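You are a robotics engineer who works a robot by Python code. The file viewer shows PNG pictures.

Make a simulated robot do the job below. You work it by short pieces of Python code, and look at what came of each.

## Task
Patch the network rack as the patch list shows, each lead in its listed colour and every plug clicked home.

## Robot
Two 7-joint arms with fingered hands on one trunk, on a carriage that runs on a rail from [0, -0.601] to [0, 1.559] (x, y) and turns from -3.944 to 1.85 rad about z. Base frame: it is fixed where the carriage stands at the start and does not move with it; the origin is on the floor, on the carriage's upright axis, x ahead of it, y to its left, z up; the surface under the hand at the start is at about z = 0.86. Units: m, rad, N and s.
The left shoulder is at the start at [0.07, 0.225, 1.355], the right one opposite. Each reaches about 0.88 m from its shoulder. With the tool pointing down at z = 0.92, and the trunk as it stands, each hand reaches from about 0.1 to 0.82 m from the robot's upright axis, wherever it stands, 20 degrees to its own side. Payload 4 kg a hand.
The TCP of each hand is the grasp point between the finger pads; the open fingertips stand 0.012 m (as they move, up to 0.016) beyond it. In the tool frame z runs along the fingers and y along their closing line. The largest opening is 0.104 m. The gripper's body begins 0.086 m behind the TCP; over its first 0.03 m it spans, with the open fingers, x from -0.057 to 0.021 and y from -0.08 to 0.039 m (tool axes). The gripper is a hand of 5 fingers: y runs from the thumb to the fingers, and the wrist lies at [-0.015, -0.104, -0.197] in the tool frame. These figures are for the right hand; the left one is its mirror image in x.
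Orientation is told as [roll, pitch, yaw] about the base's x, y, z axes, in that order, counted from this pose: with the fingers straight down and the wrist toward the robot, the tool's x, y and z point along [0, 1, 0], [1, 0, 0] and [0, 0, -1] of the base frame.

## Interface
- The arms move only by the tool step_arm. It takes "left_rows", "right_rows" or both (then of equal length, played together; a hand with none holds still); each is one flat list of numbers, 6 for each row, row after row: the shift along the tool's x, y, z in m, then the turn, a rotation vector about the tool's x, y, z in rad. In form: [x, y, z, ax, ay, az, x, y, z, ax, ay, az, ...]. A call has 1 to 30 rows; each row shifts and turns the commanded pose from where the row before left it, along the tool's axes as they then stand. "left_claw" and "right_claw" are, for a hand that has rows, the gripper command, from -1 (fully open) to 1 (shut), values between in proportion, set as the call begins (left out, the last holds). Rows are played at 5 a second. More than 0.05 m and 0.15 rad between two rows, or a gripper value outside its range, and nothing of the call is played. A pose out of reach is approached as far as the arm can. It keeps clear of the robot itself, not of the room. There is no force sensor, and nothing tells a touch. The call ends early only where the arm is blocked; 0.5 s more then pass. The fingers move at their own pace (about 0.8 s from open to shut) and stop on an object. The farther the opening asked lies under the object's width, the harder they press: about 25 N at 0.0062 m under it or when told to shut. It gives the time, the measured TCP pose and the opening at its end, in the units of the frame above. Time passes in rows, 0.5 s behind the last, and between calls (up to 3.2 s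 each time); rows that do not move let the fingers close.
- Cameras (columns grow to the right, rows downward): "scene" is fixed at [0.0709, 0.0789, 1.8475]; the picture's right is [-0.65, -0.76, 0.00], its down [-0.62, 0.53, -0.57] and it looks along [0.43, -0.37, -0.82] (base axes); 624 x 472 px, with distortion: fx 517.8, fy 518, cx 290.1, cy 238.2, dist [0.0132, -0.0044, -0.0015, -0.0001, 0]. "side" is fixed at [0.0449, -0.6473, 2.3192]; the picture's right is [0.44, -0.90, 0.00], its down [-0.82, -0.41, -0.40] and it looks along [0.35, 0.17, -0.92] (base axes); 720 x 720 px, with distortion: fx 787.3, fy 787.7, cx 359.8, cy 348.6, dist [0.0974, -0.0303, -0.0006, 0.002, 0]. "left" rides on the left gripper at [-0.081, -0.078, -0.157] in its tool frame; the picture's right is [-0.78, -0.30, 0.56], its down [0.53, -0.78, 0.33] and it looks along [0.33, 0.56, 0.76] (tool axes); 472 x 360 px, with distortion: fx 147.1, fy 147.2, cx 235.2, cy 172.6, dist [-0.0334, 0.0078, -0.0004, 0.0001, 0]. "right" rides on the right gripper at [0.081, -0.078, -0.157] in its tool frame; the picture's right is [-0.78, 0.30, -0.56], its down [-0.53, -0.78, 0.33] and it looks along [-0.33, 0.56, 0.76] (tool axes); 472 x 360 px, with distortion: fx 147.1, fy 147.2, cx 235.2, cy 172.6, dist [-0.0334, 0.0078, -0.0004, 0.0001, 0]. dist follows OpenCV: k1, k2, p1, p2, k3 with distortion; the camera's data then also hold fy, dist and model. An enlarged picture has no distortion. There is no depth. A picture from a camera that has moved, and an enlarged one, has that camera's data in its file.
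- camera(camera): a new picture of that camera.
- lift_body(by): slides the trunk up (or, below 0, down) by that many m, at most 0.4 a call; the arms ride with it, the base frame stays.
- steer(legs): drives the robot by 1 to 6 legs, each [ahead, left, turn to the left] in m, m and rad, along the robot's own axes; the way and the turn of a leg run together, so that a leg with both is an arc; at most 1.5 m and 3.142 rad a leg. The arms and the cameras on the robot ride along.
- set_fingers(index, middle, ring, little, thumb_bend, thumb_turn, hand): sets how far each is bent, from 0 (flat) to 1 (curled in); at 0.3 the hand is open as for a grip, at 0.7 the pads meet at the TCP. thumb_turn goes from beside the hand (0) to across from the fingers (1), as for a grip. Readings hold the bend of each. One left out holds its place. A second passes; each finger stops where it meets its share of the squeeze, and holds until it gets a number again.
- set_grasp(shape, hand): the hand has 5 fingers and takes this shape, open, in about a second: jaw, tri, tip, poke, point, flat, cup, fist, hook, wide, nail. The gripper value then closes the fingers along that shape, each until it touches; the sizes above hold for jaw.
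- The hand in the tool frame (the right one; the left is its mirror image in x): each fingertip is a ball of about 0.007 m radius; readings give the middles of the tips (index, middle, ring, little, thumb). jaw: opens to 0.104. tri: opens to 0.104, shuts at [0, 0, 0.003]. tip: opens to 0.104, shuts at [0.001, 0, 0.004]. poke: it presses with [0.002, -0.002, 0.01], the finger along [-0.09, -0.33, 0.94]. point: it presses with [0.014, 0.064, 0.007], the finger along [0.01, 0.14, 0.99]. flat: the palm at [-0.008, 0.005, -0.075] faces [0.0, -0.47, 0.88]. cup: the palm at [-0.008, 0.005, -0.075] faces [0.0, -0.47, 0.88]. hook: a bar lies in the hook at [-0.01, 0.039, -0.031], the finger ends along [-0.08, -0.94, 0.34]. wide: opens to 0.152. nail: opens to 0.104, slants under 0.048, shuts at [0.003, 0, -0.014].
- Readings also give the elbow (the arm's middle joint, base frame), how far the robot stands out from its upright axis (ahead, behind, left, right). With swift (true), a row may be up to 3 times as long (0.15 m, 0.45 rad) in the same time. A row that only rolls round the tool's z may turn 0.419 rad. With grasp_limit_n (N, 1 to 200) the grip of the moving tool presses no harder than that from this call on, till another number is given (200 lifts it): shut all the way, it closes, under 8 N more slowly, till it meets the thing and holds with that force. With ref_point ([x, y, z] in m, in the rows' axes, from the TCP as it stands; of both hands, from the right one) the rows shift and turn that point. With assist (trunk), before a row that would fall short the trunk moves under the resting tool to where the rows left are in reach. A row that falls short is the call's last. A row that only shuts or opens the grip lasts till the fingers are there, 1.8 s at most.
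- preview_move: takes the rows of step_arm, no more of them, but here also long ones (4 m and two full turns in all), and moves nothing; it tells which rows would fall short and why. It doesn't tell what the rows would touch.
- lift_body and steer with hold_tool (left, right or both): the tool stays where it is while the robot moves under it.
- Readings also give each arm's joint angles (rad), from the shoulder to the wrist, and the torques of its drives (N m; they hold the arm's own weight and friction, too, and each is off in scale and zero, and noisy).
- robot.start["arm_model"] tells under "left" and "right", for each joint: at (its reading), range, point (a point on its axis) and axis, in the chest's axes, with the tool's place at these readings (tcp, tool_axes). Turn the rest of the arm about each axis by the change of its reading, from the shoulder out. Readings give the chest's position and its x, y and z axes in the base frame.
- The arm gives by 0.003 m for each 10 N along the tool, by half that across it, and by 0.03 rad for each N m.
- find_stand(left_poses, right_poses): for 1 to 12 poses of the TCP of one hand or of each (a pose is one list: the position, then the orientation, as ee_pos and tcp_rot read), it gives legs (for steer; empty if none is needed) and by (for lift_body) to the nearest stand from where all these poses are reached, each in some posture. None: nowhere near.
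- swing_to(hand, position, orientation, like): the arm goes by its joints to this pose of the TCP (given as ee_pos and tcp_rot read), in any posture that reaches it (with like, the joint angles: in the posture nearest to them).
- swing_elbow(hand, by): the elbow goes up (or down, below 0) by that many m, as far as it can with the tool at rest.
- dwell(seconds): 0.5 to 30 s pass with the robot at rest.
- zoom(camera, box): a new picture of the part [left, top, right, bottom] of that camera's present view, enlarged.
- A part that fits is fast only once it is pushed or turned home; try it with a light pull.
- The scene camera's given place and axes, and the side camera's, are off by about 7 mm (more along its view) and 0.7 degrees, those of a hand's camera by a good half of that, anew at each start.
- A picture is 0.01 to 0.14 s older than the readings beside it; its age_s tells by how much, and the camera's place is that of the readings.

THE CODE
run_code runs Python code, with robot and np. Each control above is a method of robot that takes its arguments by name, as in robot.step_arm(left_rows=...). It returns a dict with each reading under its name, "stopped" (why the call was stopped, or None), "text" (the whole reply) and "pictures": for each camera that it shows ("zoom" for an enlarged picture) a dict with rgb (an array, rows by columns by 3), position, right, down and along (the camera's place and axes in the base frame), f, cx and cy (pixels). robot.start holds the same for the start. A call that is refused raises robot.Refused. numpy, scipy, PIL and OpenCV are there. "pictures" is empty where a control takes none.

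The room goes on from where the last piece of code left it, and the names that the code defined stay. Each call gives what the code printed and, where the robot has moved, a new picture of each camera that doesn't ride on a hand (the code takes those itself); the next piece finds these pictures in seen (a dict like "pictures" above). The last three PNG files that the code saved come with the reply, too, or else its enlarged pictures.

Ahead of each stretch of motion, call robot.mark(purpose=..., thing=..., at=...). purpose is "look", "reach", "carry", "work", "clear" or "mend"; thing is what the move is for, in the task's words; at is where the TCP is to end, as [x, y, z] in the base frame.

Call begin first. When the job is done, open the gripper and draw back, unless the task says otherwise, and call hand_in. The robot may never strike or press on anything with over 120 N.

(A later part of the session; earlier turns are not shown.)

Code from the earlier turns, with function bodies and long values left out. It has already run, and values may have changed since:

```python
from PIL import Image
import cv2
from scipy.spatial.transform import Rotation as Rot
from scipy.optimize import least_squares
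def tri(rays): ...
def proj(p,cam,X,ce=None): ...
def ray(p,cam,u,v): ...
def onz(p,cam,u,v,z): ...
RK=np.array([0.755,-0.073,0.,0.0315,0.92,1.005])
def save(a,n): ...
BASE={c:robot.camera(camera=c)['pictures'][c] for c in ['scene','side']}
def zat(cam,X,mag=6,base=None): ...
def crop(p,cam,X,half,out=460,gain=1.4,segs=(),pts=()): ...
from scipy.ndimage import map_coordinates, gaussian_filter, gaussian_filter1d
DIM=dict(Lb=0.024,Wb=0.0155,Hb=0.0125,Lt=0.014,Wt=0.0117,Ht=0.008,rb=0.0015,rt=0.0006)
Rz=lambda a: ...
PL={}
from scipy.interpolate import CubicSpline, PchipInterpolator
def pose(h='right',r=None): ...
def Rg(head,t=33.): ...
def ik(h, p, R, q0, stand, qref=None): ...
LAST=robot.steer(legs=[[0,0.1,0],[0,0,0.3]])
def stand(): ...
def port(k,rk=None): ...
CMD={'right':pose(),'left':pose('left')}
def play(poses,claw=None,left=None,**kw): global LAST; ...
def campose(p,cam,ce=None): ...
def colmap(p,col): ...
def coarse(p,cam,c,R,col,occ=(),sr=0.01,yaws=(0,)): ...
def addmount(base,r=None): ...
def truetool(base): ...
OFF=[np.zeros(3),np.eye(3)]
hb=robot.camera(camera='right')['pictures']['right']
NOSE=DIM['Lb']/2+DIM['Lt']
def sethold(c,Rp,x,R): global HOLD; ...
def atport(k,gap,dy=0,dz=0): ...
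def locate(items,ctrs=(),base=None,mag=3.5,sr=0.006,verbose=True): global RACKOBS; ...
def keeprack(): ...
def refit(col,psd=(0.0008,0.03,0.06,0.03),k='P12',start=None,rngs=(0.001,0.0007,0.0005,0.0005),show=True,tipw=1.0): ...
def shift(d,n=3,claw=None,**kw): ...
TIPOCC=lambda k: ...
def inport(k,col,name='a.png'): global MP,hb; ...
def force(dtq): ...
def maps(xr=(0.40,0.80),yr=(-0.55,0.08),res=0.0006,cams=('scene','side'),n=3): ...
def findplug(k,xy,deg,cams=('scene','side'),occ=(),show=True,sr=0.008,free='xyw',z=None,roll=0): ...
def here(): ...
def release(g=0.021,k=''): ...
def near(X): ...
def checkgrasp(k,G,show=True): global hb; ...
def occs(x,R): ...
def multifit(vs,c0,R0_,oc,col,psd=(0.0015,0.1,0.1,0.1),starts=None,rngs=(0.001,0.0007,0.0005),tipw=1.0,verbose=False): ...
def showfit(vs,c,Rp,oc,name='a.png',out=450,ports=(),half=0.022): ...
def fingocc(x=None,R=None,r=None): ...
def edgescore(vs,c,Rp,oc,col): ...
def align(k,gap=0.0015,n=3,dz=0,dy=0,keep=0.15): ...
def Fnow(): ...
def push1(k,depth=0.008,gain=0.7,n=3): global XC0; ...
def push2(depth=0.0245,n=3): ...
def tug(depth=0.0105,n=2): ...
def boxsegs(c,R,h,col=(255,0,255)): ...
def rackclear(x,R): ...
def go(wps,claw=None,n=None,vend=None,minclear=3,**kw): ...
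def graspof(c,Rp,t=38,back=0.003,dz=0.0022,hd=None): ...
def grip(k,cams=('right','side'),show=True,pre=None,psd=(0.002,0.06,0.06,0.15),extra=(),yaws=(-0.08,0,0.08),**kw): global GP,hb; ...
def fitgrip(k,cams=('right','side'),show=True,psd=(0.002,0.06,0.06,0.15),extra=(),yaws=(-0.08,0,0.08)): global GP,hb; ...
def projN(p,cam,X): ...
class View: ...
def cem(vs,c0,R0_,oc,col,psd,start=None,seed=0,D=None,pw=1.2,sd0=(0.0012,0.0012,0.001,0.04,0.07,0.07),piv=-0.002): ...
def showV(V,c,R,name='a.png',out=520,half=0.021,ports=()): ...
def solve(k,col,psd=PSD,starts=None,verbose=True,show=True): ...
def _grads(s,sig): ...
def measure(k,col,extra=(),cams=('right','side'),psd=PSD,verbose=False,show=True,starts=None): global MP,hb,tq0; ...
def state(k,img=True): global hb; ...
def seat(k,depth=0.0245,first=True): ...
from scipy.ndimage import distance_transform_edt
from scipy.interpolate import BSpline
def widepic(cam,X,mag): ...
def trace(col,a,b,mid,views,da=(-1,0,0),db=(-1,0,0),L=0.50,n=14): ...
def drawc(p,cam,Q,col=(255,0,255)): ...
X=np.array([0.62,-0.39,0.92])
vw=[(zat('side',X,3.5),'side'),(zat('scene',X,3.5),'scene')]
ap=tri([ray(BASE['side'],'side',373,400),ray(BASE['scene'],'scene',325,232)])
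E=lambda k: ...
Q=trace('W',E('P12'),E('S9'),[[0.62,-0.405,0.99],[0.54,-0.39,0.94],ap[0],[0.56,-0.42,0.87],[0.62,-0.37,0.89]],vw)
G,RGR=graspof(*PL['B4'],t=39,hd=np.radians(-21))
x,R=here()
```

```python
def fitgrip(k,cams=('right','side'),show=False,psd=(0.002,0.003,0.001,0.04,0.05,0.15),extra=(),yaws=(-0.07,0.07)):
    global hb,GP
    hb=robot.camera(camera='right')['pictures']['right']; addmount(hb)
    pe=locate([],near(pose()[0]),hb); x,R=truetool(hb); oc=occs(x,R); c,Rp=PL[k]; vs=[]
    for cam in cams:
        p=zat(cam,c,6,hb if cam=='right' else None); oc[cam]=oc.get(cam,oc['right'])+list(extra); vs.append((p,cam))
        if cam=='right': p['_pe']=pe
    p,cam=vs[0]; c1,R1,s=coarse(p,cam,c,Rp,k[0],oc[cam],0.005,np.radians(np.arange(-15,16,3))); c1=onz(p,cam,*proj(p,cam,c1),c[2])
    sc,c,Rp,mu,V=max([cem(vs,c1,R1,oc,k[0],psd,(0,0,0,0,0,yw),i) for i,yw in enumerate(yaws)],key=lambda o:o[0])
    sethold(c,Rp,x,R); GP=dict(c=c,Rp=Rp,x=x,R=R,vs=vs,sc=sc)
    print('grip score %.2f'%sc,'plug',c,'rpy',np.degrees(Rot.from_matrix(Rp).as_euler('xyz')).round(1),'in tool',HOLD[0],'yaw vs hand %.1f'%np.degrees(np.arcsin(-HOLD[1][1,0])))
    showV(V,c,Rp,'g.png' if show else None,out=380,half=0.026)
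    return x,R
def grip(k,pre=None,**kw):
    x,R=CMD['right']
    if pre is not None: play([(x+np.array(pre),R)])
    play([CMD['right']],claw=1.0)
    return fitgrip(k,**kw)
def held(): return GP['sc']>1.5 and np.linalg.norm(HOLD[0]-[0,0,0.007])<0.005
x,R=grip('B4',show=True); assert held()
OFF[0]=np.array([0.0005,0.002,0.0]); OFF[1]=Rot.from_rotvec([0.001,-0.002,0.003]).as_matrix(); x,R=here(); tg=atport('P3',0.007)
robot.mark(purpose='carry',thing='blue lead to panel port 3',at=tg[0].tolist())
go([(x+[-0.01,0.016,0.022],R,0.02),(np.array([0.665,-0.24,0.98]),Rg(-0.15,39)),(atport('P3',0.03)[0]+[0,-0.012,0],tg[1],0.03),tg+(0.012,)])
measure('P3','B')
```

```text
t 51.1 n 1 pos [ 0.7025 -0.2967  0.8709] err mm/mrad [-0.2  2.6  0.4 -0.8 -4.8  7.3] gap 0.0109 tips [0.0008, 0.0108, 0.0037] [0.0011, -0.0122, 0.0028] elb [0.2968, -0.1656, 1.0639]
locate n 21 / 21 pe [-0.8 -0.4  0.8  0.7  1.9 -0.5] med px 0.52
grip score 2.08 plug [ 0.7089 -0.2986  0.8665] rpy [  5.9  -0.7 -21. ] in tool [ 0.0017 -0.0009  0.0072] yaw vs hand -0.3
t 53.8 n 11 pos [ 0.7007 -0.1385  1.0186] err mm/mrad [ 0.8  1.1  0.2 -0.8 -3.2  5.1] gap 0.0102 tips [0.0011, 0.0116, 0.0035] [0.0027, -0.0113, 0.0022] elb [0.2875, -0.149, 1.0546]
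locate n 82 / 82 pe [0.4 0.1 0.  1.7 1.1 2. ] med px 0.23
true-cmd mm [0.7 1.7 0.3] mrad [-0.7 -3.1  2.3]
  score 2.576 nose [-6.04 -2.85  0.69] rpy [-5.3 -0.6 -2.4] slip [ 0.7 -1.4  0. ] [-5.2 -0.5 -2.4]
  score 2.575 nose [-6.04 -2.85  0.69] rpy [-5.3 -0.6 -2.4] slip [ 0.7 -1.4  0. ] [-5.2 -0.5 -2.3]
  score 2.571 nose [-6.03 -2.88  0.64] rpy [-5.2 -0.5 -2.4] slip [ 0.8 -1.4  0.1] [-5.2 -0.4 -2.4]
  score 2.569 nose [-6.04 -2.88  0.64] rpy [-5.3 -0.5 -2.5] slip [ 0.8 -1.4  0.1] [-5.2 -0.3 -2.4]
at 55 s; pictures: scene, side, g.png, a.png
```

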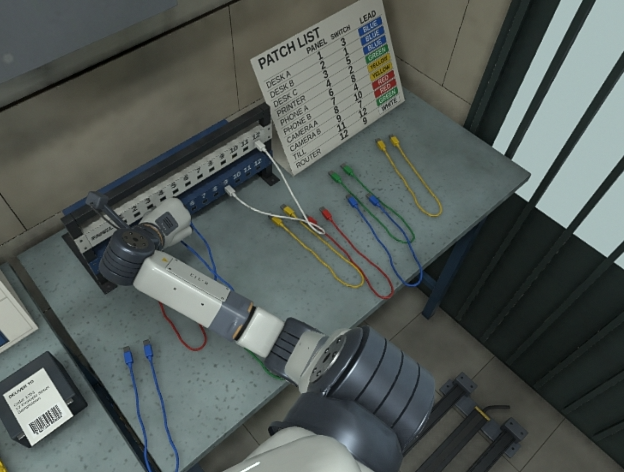

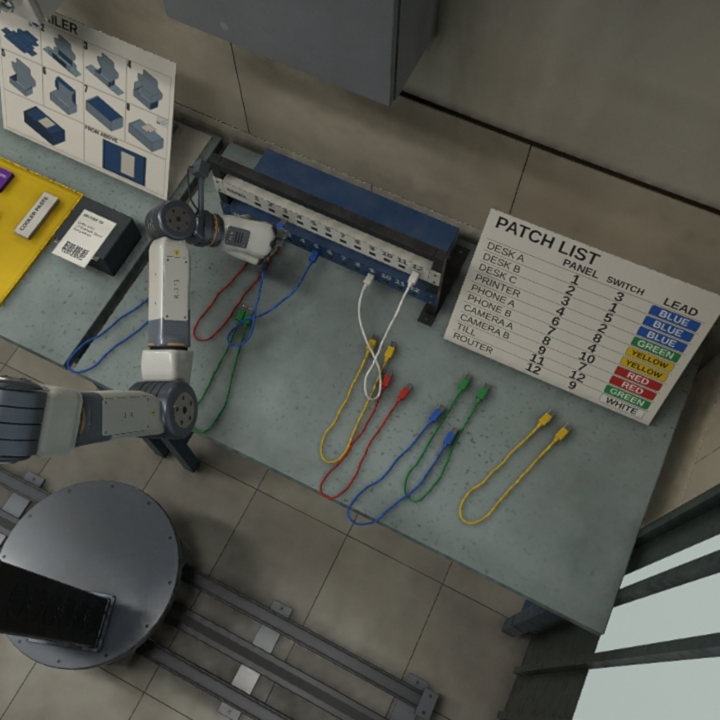

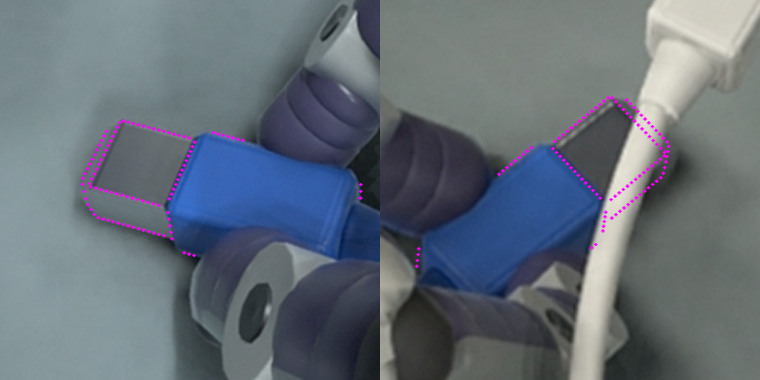

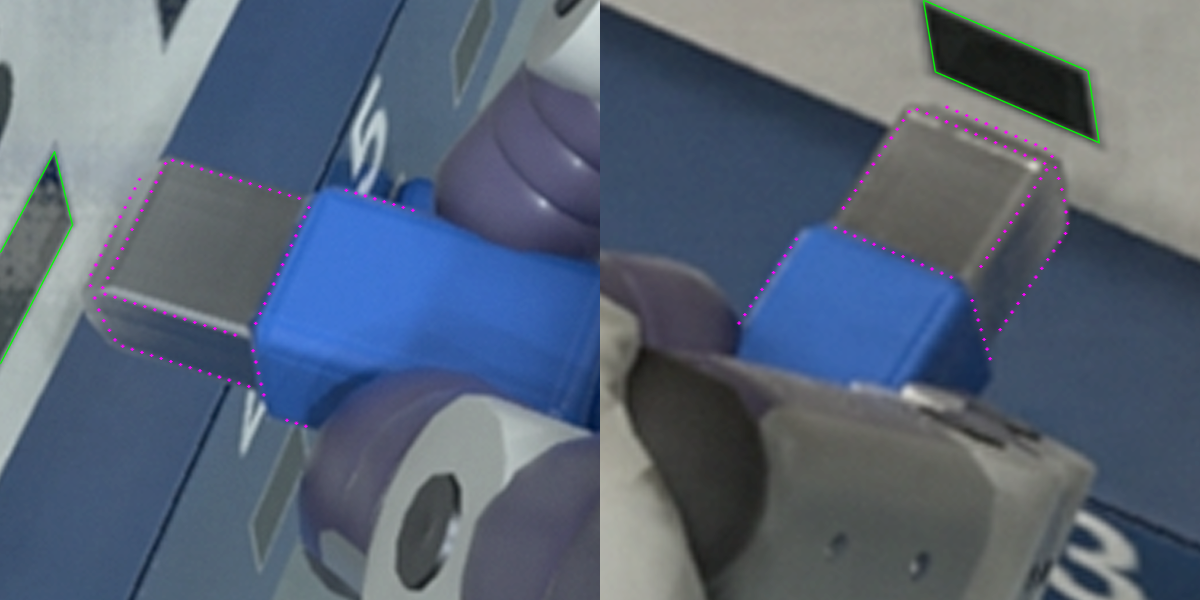

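```python
def insert(k,col,name,tol=0.0009,extra=(),cams=('right','side')):
    tg=align(k)
    robot.mark(purpose='work',thing='plug %s lead into %s port %s'%(name,'panel' if k[0]=='P' else 'switch',k[1:]),at=(tg[0]+[0.015,0,0]).tolist())
    go([tg+(0.005,)],n=3,minclear=0)
    e=measure(k,col,extra=extra,cams=cams,starts=[(0,0,0,0,0,0),(0,0,0,0,-0.05,0.03)])
    if np.abs(e[1:]).max()>tol*1.6 or MP['sc']<1.5 or e[0]>0.001: raise RuntimeError('off')
    seat(k)
insert('P3','B','blue')
```

```text
t 55.9 n 3 pos [ 0.7023 -0.1359  1.0181] err mm/mrad [-2.1  2.3  0.   5.8 -3.1  3.1] gap 0.0102 tips [0.0011, 0.0116, 0.0035] [0.0027, -0.0113, 0.0022] elb [0.2829, -0.151, 1.056]
locate n 80 / 80 pe [-0.5  0.9  0.6 -1.3 -0.6  0.4] med px 0.2
true-cmd mm [-0.1  2.  -0. ] mrad [ 5.5 -2.3  2.3]
  score 2.647 nose [-2.12  1.08 -0.01] rpy [-0.1 -1.1  0.2] slip [ 0.3  0.5 -0.1] [ 0.3 -1.1  0.6]
  score 2.647 nose [-2.12  1.08 -0.01] rpy [-0.1 -1.1  0.2] slip [ 0.3  0.5 -0.1] [ 0.3 -1.1  0.6]
t 57.1 n 3 pos [ 0.7122 -0.1363  1.0179] err mm/mrad [-2.3  2.7 -0.2  2.7 -1.2  3.1] gap 0.0109 tips [0.0011, 0.0116, 0.0035] [-0.0002, -0.011, 0.0014] elb [0.2919, -0.1483, 1.0599]
F [3.1 2.1 1.2]
entered [ 5.7 -0.8 -0.4]
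t 58.5 n 3 pos [ 0.7231 -0.1379  1.0193] err mm/mrad [-7.9  1.1  1.5  5.6  2.9 -4. ] gap 0.0085 tips [0.0011, 0.0116, 0.0035] [-0.0028, -0.0099, 0.0021] elb [0.307, -0.1473, 1.0653]
F [21.5  1.1 -1.8]
pressed [16.9 -1.4  1.8]
t 59.8 n 2 pos [ 0.72   -0.1372  1.018 ] err mm/mrad [ 4.3  1.8 -0.1  5.  -8.1  0.2] gap 0.0085 tips [0.0011, 0.0116, 0.0035] [0.0013, -0.0108, 0.0016] elb [0.2956, -0.1485, 1.0623]
F [-6.9  1.4  0.1]
pulled [13.1 -0.2  0.4]
at 60 s; pictures: scene, side, a.png, s.png
```

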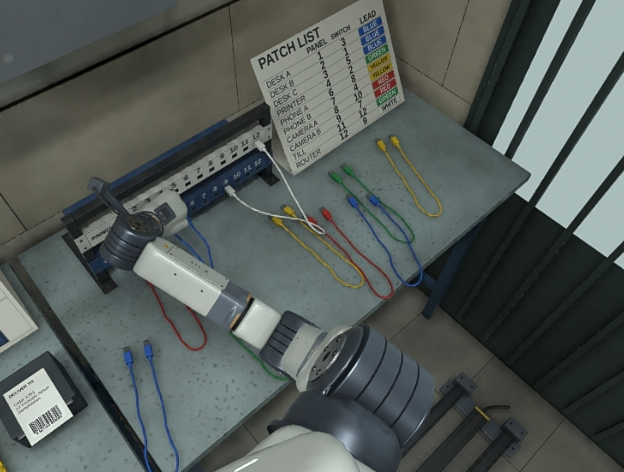

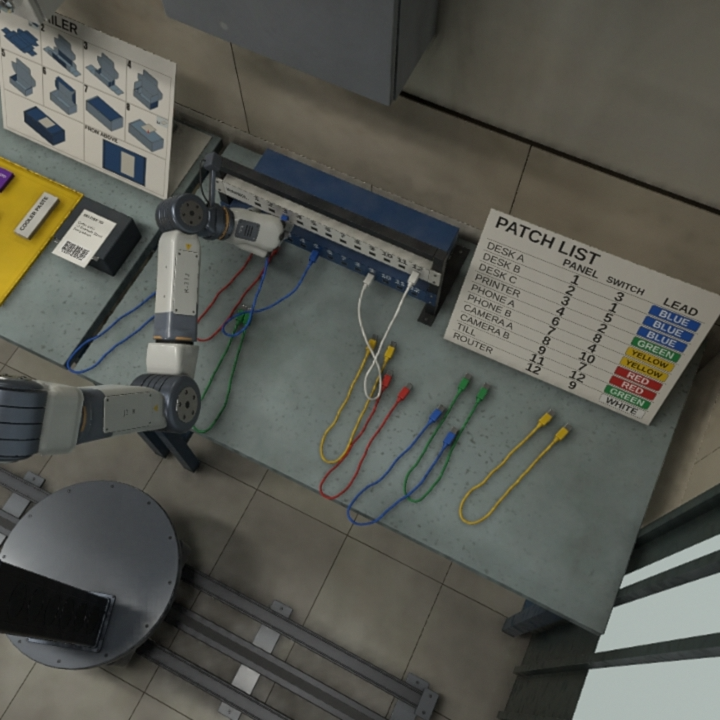

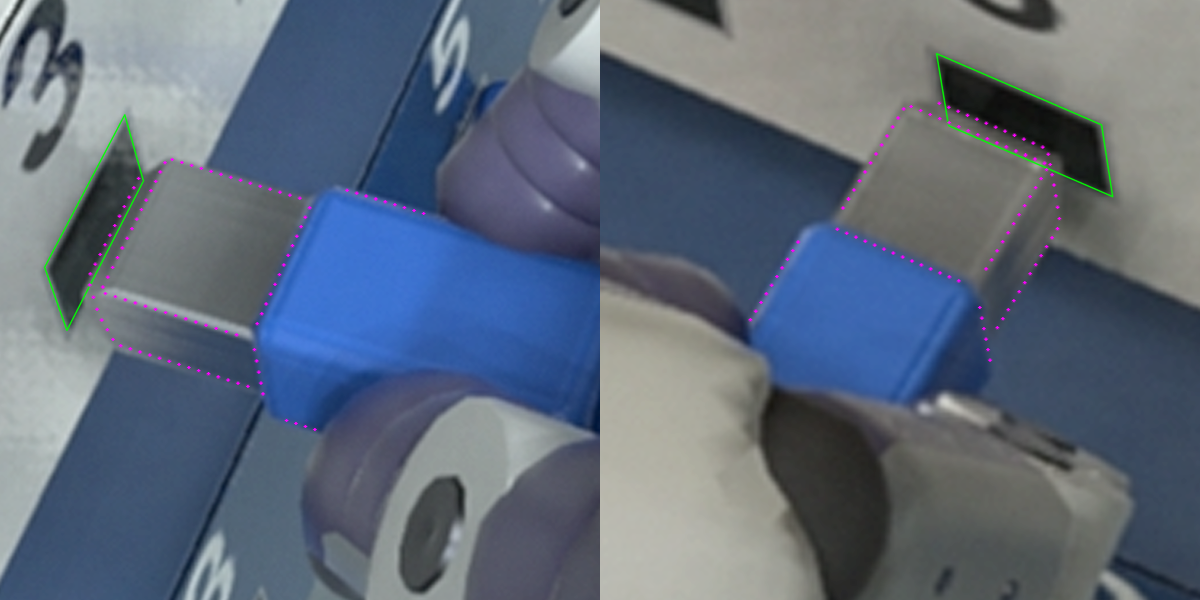

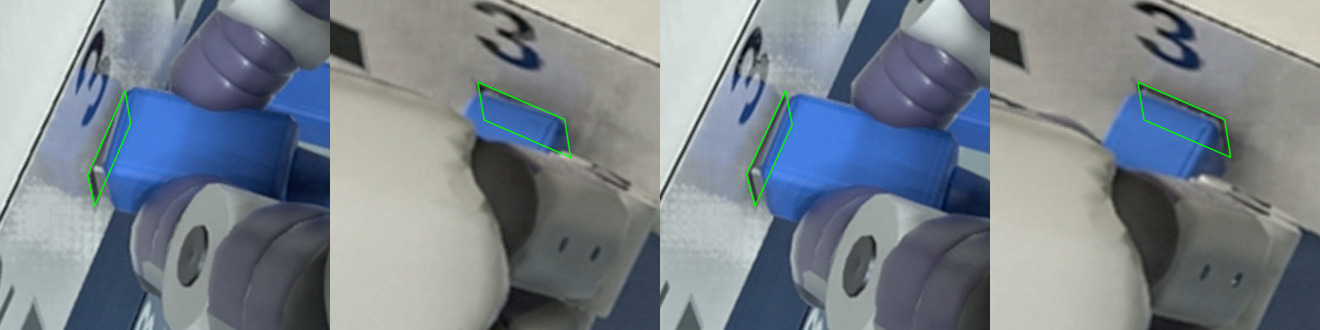

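```python
findplug('Y1',(0.6264,-0.3778),4,('scene','side'),show=False); findplug('Y2',(0.6293,-0.4178),4,('side','scene'),show=False)
OFF[0]=np.array([0.0005,0.0025,0.0003]); OFF[1]=Rot.from_rotvec([0.001,-0.003,0.004]).as_matrix()
G,RGR=graspof(*PL['Y1'],t=38)
release(0.023,'in panel port 3'); x,R=here()
robot.mark(purpose='reach',thing='yellow lead, first plug',at=G.tolist())
S0=G+[0.044,0.098,0.010]
go([(x+[-0.018,0,0.026],R,0.02),(np.array([0.645,-0.235,1.02]),RGR),(S0+[-0.022,0.003,0.04],RGR,0.035),(S0+[0,-0.004,0.001],RGR,0.025),(G+[0.044,0.012,0.010],RGR,0.028),(G+[0.032,0.001,0.010],RGR,0.015),(G+[0.008,0,0.007],RGR,0.015),(G,RGR,0.007)])
checkgrasp('Y1',G); p=zat('right',G+[0,0,0.02],2.6,hb); Image.fromarray(np.clip(p['rgb']*1.3,0,255).astype(np.uint8)).resize((708,540)).save('b.png')
```

```text
Y1 score 0.89 [ 0.6257 -0.3783  0.8658] rpy [0.  0.  4.2] [72, 75] 0.101
Y2 score 0.94 [ 0.6284 -0.4182  0.8658] rpy [0.  0.  3.5] [79, 81] 0.079
t 61.3 n 1 pos [ 0.7155 -0.138   1.0185] err mm/mrad [-0.2  1.   0.4  5.8 -2.1  3.1] gap 0.0215 tips [0.0, 0.0182, 0.0039] [0.0, -0.02, 0.0029] elb [0.2953, -0.1499, 1.0625]
t 65.6 n 19 pos [ 0.622  -0.3793  0.8725] err mm/mrad [ 2.6  2.4  2.   0.8 -0.8  7.4] gap 0.0212 tips [0.0, 0.0182, 0.0039] [0.0007, -0.0201, 0.0024] elb [0.1649, -0.271, 1.0666]
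locate n 20 / 20 pe [-1.1 -0.2  0.7 -1.7 -0.9  1.2] med px 0.39
true-cmd mm [2.3 1.8 1. ] mrad [-1.8 -0.3  5.4]
true-target mm [ 1.8 -0.7  0.7]
at 66 s; pictures: scene, side, a.png, b.png
```

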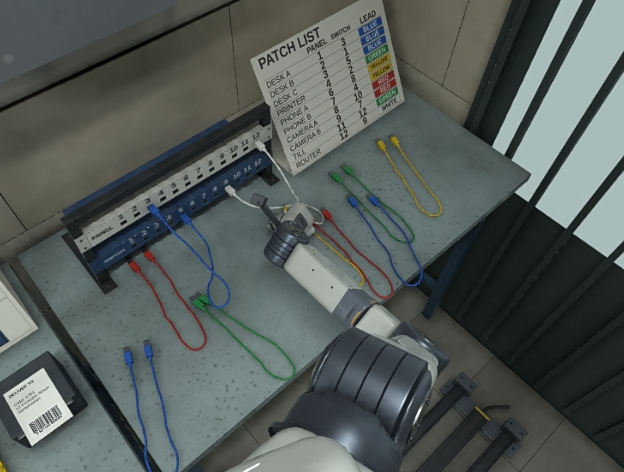

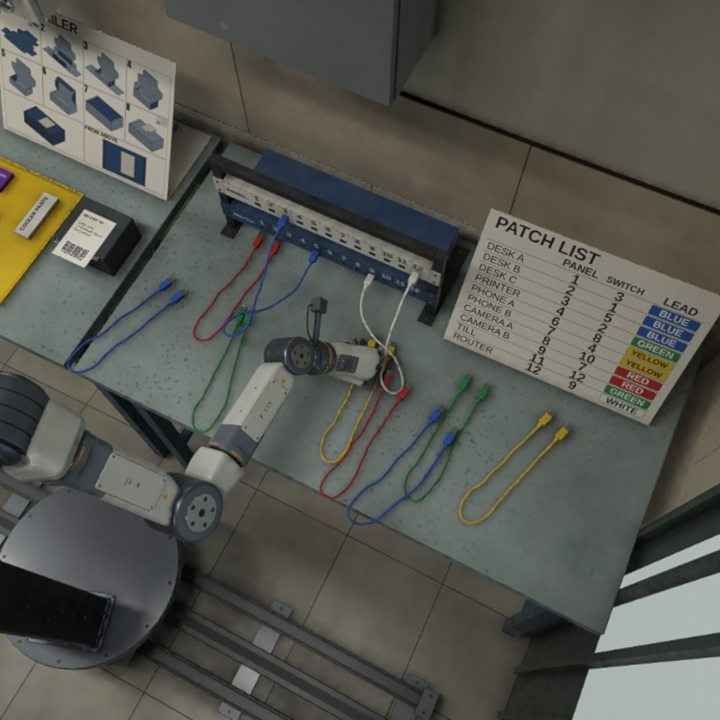

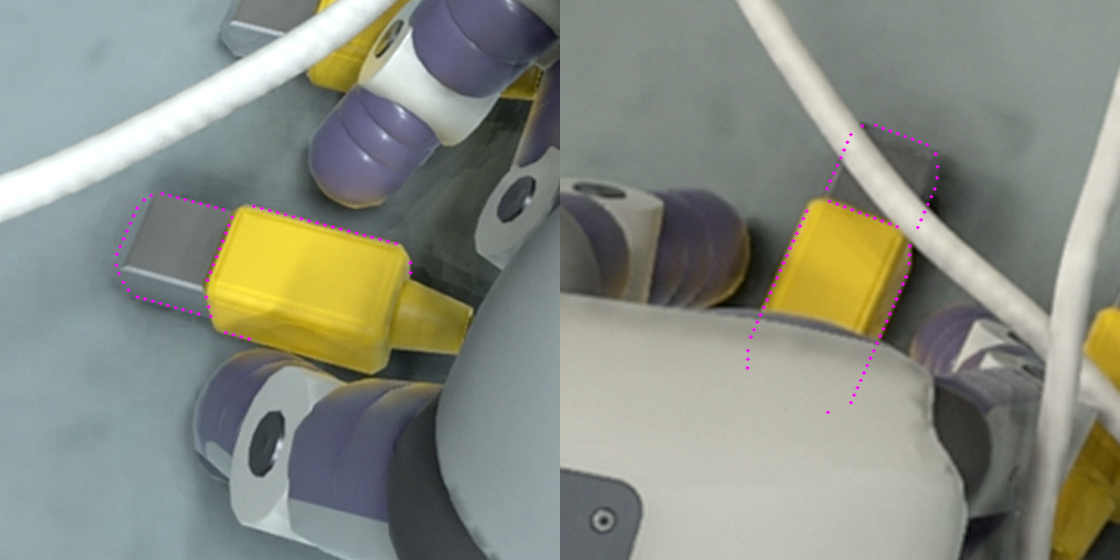

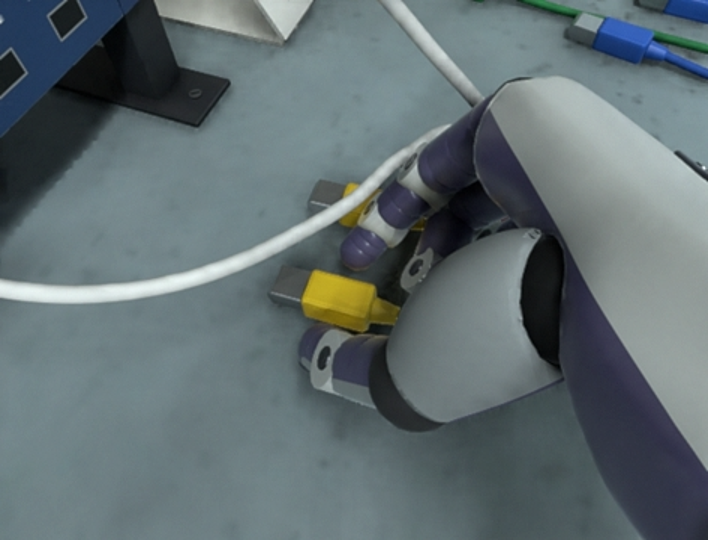

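```python
GPSD=(0.002,0.003,0.001,0.012,0.04,0.15)
x,R=grip('Y1',pre=[-0.0035,0,0],show=True,psd=GPSD); assert held()
OFF[0]=np.array([0.0012,0.002,0.0]); OFF[1]=Rot.from_rotvec([0.0,-0.001,0.005]).as_matrix(); x,R=here(); tg=atport('S8',0.007)
robot.mark(purpose='carry',thing='yellow lead to switch port 8',at=tg[0].tolist())
go([(x+[0,0.012,0.012],R,0.02),(np.array([0.628,-0.305,0.895]),R,0.035),(atport('S8',0.04)[0]+[0,0.008,-0.002],tg[1],0.03),tg+(0.012,)])
measure('S8','Y')
```

```text
t 66.4 n 1 pos [ 0.6172 -0.3806  0.8713] err mm/mrad [ 1.3  1.1  0.8  0.8 -0.8  7.4] gap 0.0257 tips [-0.0001, 0.0181, 0.0036] [0.0, -0.0185, 0.0039] elb [0.1638, -0.2701, 1.0669]
t 67.3 n 1 pos [ 0.6165 -0.3801  0.8715] err mm/mrad [ 0.6  1.6  1.  -1.2 -0.9  4.4] gap 0.0154 tips [0.002, 0.0105, 0.0032] [0.0013, -0.0122, 0.0012] elb [0.1583, -0.2701, 1.0635]
locate n 18 / 18 pe [-0.4  0.1  0.8 -0.8  0.   0.6] med px 0.56
grip score 2.19 plug [ 0.6256 -0.3784  0.8659] rpy [-0.3  2.   4.5] in tool [ 0.0033 -0.0013  0.0083] yaw vs hand 0.2
t 69.7 n 9 pos [ 0.6987 -0.2937  0.9308] err mm/mrad [ 1.3  2.  -2.   2.7 -4.7  6.8] gap 0.0114 tips [0.0027, 0.0106, 0.0036] [-0.0009, -0.0115, 0.0029] elb [0.2383, -0.2187, 1.0585]
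locate n 41 / 41 pe [-0.9 -0.1  0.4 -0.3  0.2 -0.2] med px 0.18
true-cmd mm [ 1.8  1.9 -1.6] mrad [ 3.2 -1.9  7.8]
  score 2.957 nose [-6.51  2.68 -2.73] rpy [-4.3 -0.7  5.7] slip [ 0.1  0.  -1.4] [-4.5 -0.8  5.5]
  score 2.957 nose [-6.52  2.69 -2.73] rpy [-4.3 -0.7  5.7] slip [ 0.1  0.  -1.4] [-4.4 -0.8  5.5]
  score 2.956 nose [-6.52  2.68 -2.73] rpy [-4.3 -0.7  5.7] slip [ 0.1  0.  -1.4] [-4.5 -0.8  5.5]
  score 2.955 nose [-6.52  2.68 -2.73] rpy [-4.3 -0.7  5.7] slip [ 0.1  0.  -1.4] [-4.4 -0.8  5.5]
at 70 s; pictures: scene, side, g.png, a.png
```

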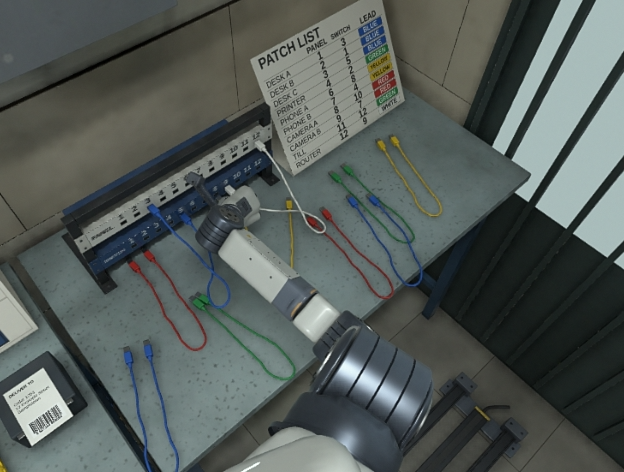

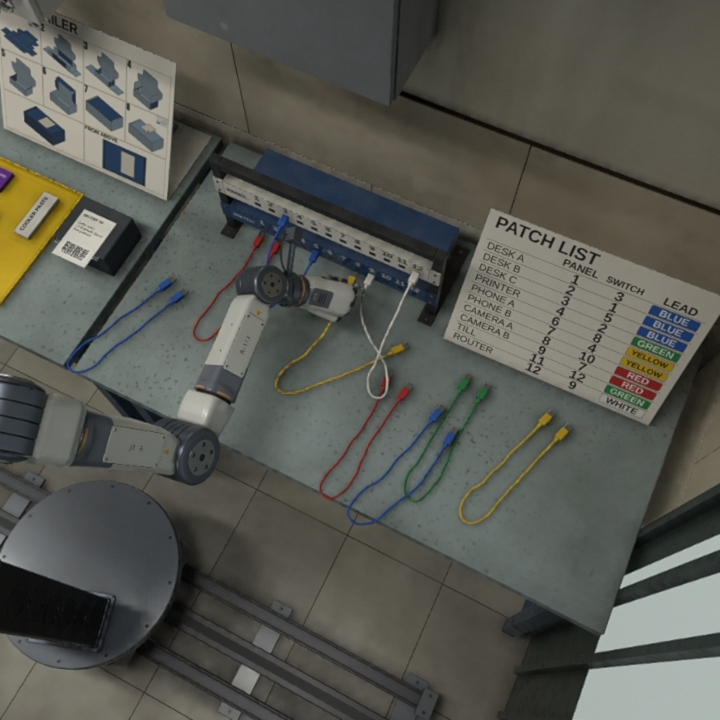

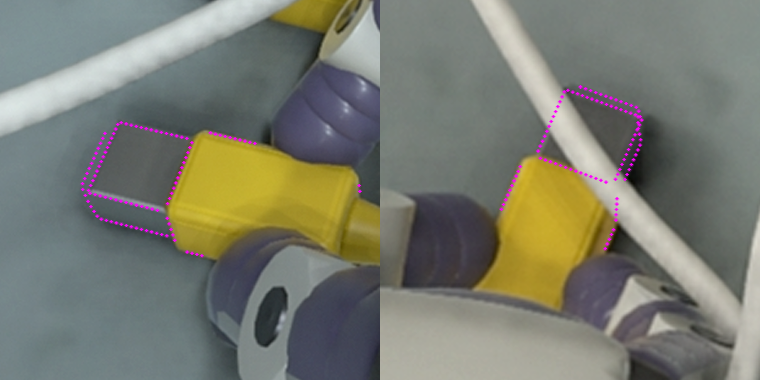

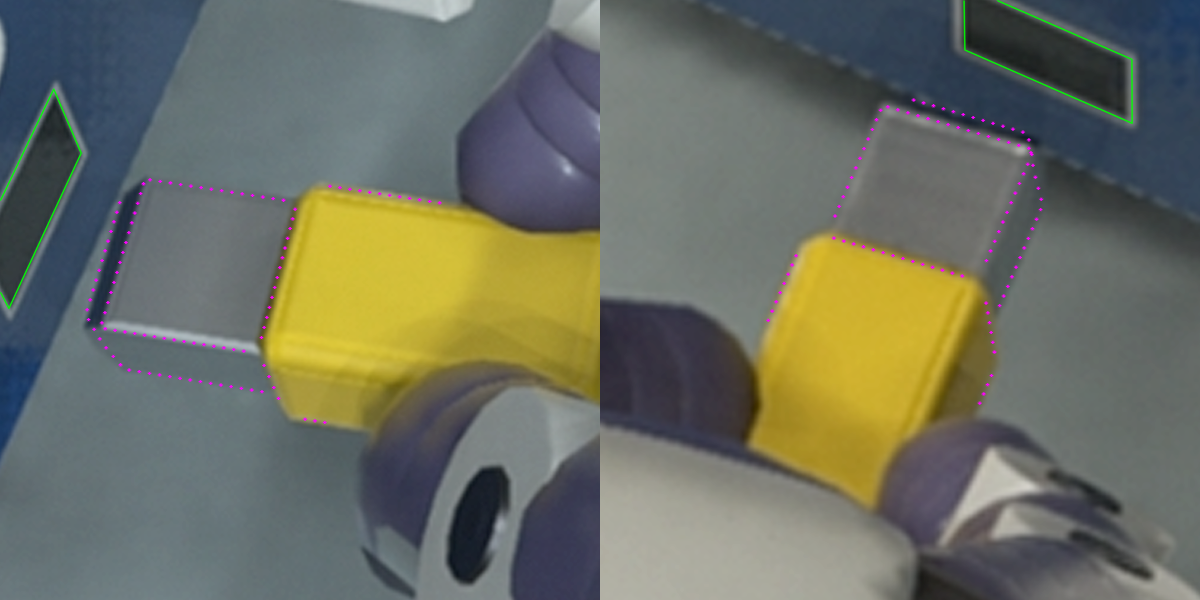

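```python
insert('S8','Y','yellow')
findplug('Y2',(0.637,-0.432),-55,('scene','side'),sr=0.015)
```

```text
t 71.0 n 3 pos [ 0.7029 -0.2944  0.9351] err mm/mrad [ 0.6  1.5 -0.7  2.9 -1.9  1.8] gap 0.0114 tips [0.0027, 0.0106, 0.0036] [-0.0009, -0.0115, 0.0029] elb [0.2562, -0.2088, 1.0568]
locate n 48 / 48 pe [-0.7  0.7 -0.  -1.   0.7  0.9] med px 0.23
true-cmd mm [ 2.   1.3 -1.3] mrad [ 3.5 -1.9  3.8]
  score 2.979 nose [-1.31 -0.86  0.43] rpy [-1.7 -0.1  0.1] slip [-0.1  0.1  0.1] [-1.   0.  -0.5]
  score 2.978 nose [-1.31 -0.86  0.43] rpy [-1.7 -0.1  0.1] slip [-0.1  0.1  0.1] [-1.1  0.  -0.5]
t 72.0 n 3 pos [ 0.7125 -0.2936  0.9348] err mm/mrad [ 0.9  1.7 -0.7  2.9 -1.9  1.8] gap 0.0114 tips [0.0027, 0.0106, 0.0036] [-0.0005, -0.0124, 0.0023] elb [0.2644, -0.1993, 1.0611]
F [ 2.6  0.8 -0.6]
entered [ 6.6 -0.3  0.2]
t 73.2 n 3 pos [ 0.7228 -0.294   0.9363] err mm/mrad [-5.3  1.3  1.1  3.5  4.  -2.8] gap 0.0097 tips [0.0015, 0.0124, 0.0042] [-0.0056, -0.0103, 0.0013] elb [0.2785, -0.1966, 1.0672]
F [17.5  0.8 -3.2]
pressed [17.3 -1.1  1.8]
t 74.0 n 2 pos [ 0.718 -0.293  0.936] err mm/mrad [ 5.2  2.3  0.5  1.7 -3.8  5.7] gap 0.0089 tips [0.0011, 0.0117, 0.0038] [-0.0021, -0.0111, 0.0022] elb [0.2696, -0.1997, 1.0598]
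F [-9.7  1.3  1.3]
pulled [12.9  1.   1. ]
Y2 score 0.87 [ 0.6429 -0.4323  0.8658] rpy [  0.    0.  -39.9] [75, 84] 0.088
at 74 s; pictures: scene, side, a.png, s.png, p.png
```

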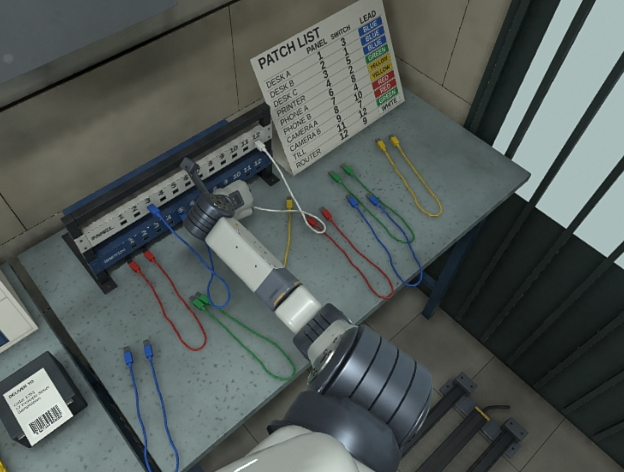

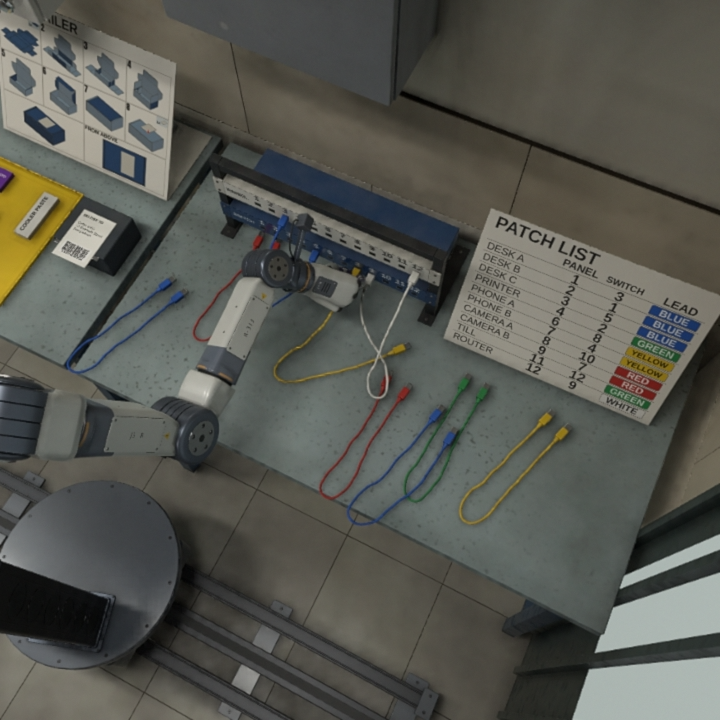

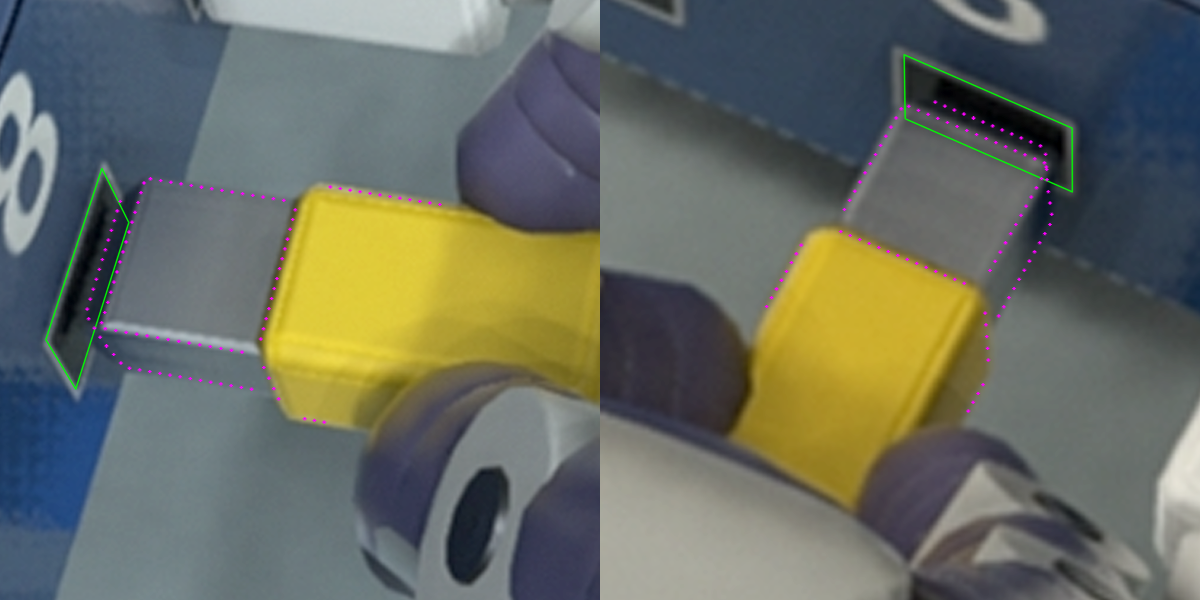

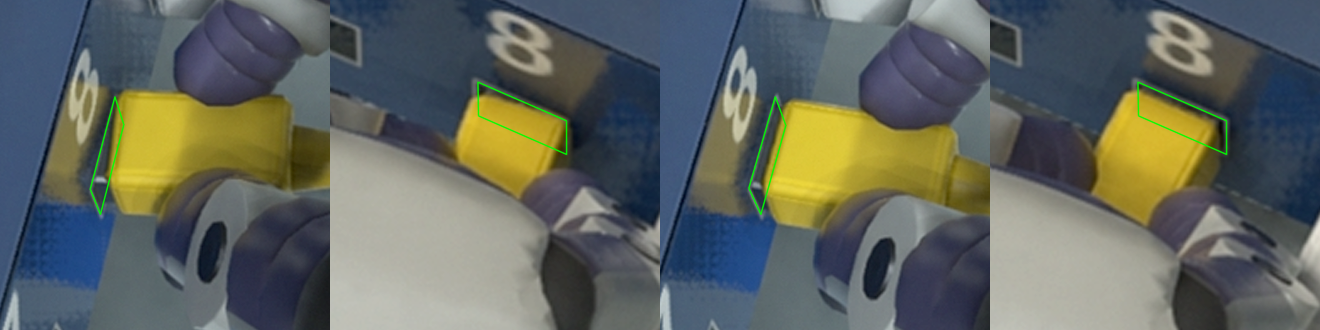

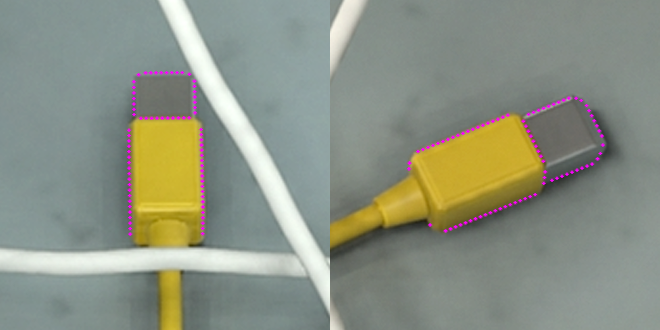

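```python
DONE={'P12':'W','S9':'W','S5':'B','P3':'B','S8':'Y'}
def depth(k,cams=('side','scene'),oc=None,img=True):
    col=DONE[k]; Rp=Rz(RK[2]); c0=port(k)+Rp@[-DIM['Lb']/2-0.001,0,0]; vs=[]
    for cam in cams:
        p=zat(cam,c0,6,hb if cam=='right' else None); vs.append((p,cam))
        if cam=='right': p['_pe']=hb['_pe']
    D=dict(DIM,Lt=0.0018,Ln=0.0017,Wt=0.003,Ht=0.003,cn=0.0005,rt=0.0001)
    sc,c,R,mu,V=max([cem(vs,c0,Rp,oc or {},col,(0.003,0.0003,0.0003,0.03,0.06,0.06),(dx,0,0,0,0,0),i,D=D,piv=0.018,sd0=(0.001,0.0003,0.0003,0.02,0.04,0.04)) for i,dx in enumerate((0,-0.002))],key=lambda o:o[0])
    gap=(port(k)-(c+R[:,0]*DIM['Lb']/2))[0]
    print(k,'gap mm %.2f'%(gap*1e3),'score %.2f'%sc,'rpy',np.degrees(Rot.from_matrix(Rp.T@R).as_euler('xyz')).round(1))
    return gap,showV(V,c-0*R[:,0],R,None,out=230,half=0.026)
x,R=truetool(hb)
o=[depth(k) for k in['P12','S9','P3']]+[depth('S5',('side','right'),occs(x,R))]+[depth('S8',('side','right'),occs(x,R))]
ims=[a[1] for a in o]+[o[0][1]*0]
save(np.vstack([np.hstack(ims[:3]),np.hstack(ims[3:])]),'a.png')
```

```text
P12 gap mm 0.62 score 4.67 rpy [-0.7 -1.  -1.2]
S9 gap mm -0.14 score 2.10 rpy [1.1 0.3 0.8]
P3 gap mm 0.63 score 3.27 rpy [-0.6 -2.2  2.4]
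S5 gap mm -0.22 score 3.15 rpy [ 1.2 -9.2  0.8]
S8 gap mm 1.35 score 4.35 rpy [-0.6 -0.2 -0.6]
at 74 s; pictures: a.png
```

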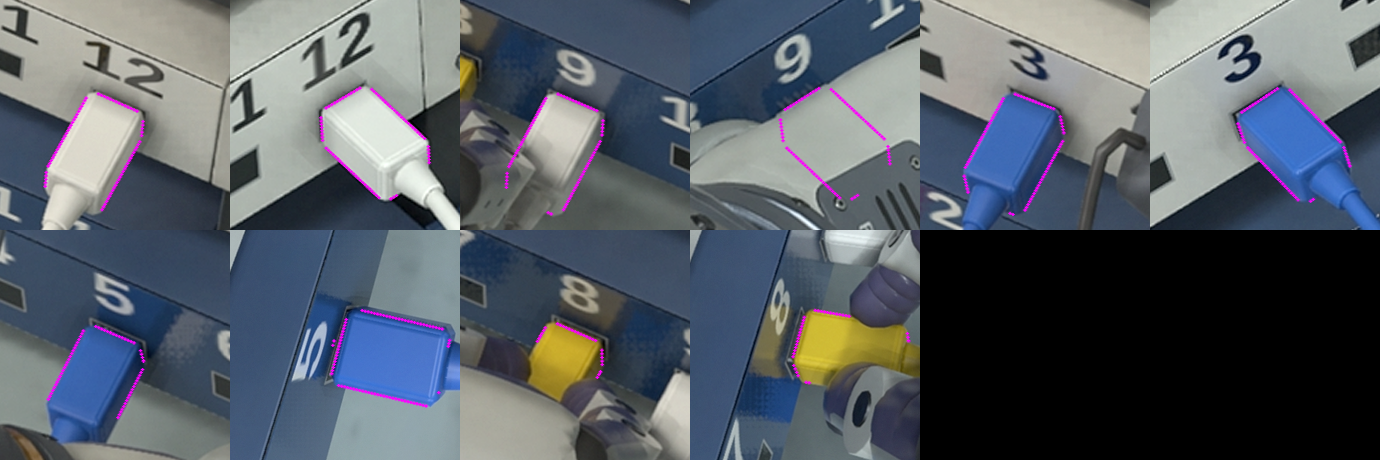

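```python
def close(k,out=450):
    global hb
    hb=robot.camera(camera='right')['pictures']['right']; pe=locate([],near(port(k)-[0,-0.02,0]),hb,verbose=False)
    X=port(k)-[0.004,0,0]; p=zat('right',X,6,hb); p['_pe']=pe; ims=[]
    for a,cam in[(p,'right'),(zat('side',X),'side')]:
        Rc,t=campose(a,cam); ims.append(crop(a,cam,X,0.013*a['f']/((X-t)@Rc[:,2]),out))
    return np.vstack(ims)
a=close('S8',400)
robot.mark(purpose='work',thing='press yellow plug home in switch port 8',at=(here()[0]+[0.005,0,0]).tolist())
push2(0.029); b=close('S8',400); x,R=truetool(hb); depth('S8',('side','right'),occs(x,R))
tug(0.0135); c=close('S8',400); x,R=truetool(hb); depth('S8',('side','right'),occs(x,R))
save(np.hstack([a,b,c]),'a.png')
```

```text
t 75.0 n 3 pos [ 0.7241 -0.2959  0.9367] err mm/mrad [-8.5 -0.6  1.5  4.3  1.9 -2.9] gap 0.0094 tips [0.0011, 0.0117, 0.0038] [-0.0075, -0.0089, 0.0014] elb [0.2833, -0.1981, 1.0665]
F [18.7  0.3 -3.4]
S8 gap mm 1.66 score 4.07 rpy [-0.3  5.2  6.5]
t 75.8 n 2 pos [ 0.7204 -0.2934  0.9355] err mm/mrad [ 3.3  1.9  0.   3.7 -4.   1.7] gap 0.0093 tips [0.0023, 0.0116, 0.0042] [-0.0038, -0.0109, 0.0012] elb [0.2754, -0.201, 1.0613]
F [-7.9  3.2  1.1]
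S8 gap mm 1.36 score 4.17 rpy [-1.   0.3  4.4]
at 76 s; pictures: scene, side, a.png
```

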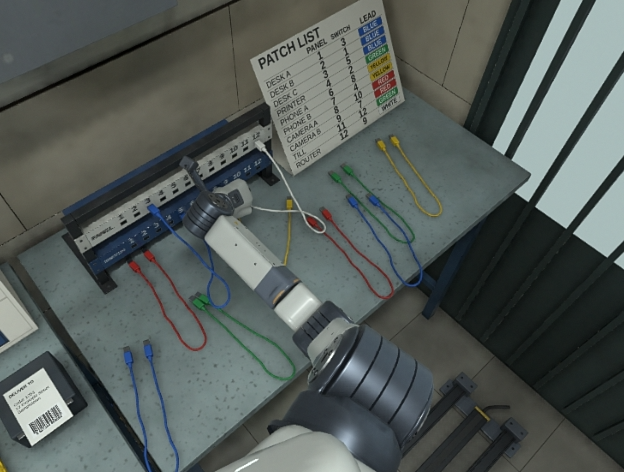

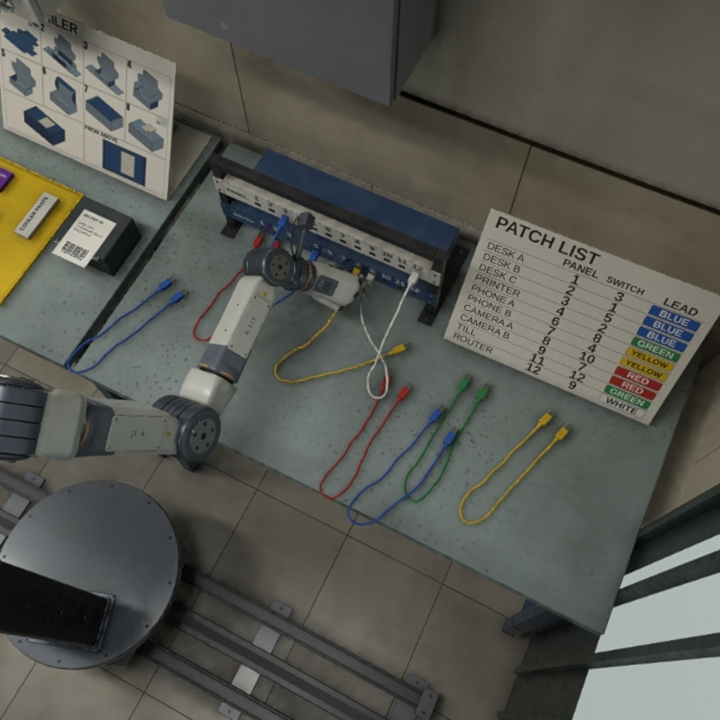

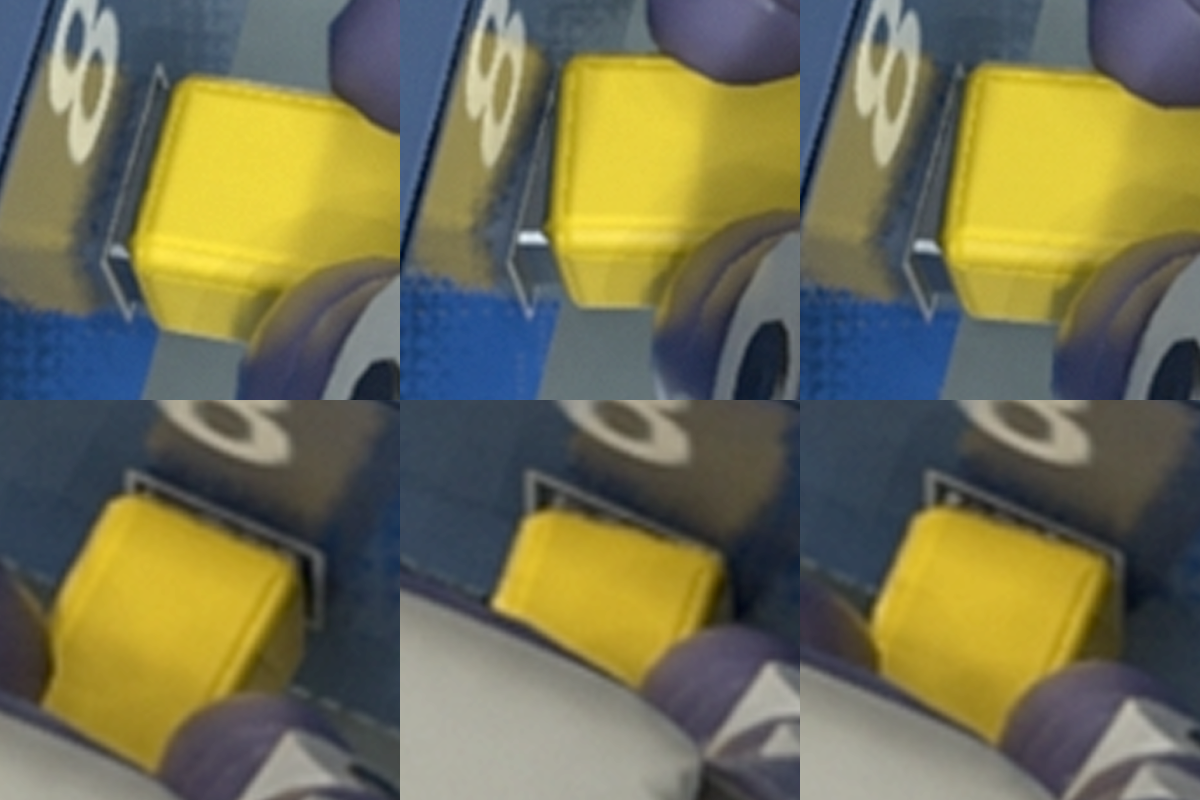

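```python
X=np.array([0.61,-0.36,0.91]); vw=[(zat('side',X,3.2),'side'),(zat('scene',X,3.2),'scene')]
ap=tri([ray(BASE['side'],'side',377,398),ray(BASE['scene'],'scene',325,232)]); print(ap)
QW=trace('W',E('P12'),E('S9'),[[0.62,-0.41,0.97],[0.56,-0.40,0.92],ap[0],[0.56,-0.43,0.875],[0.62,-0.37,0.9]],vw)
print(np.round(QW[::5],3).tolist())
save(np.hstack([cv2.resize(drawc(*vw[0],QW),(471,471)),drawc(*vw[1],QW)]),'a.png')
G,RGR=graspof(*PL['Y2'],t=38,back=0.004,hd=np.radians(-32))
for P_,hd in[(G,-32),(G+[0.034,-0.021,0.01],-32)]:
    R=Rg(np.radians(hd),38); print(rackclear(P_,R),ik('right',P_,R,LAST['right_joint angles'],stand()))
```

```text
(array([ 0.5265, -0.4395,  0.8726]), [np.float64(0.0019276879818687712), np.float64(0.0019276879818686944)])
[[0.705, -0.416, 1.014], [0.679, -0.415, 1.004], [0.656, -0.415, 0.99], [0.634, -0.412, 0.974], [0.613, -0.411, 0.956], [0.594, -0.411, 0.938], [0.574, -0.41, 0.92], [0.552, -0.41, 0.903], [0.532, -0.417, 0.888], [0.527, -0.437, 0.878], [0.541, -0.449, 0.878], [0.566, -0.442, 0.889], [0.588, -0.426, 0.898], [0.602, -0.407, 0.904], [0.613, -0.387, 0.909], [0.626, -0.368, 0.914], [0.641, -0.352, 0.919], [0.66, -0.339, 0.919]]
(70.7, 15) (array([ 0.3479,  0.2683,  0.6286,  1.0782, -0.8413, -1.1481,  2.1969]), np.float64(2.0014830212433605e-16), np.float64(0.6697744862013892), array([ 0.2834, -0.1521,  1.055 ]))
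(38.6, 16) (array([ 0.4718,  0.3541,  0.6125,  0.8799, -0.8656, -1.0995,  2.227 ]), np.float64(2.482534153247273e-16), np.float64(0.7555350323930267), array([ 0.3218, -0.1687,  1.0816]))
at 76 s; pictures: a.png
```

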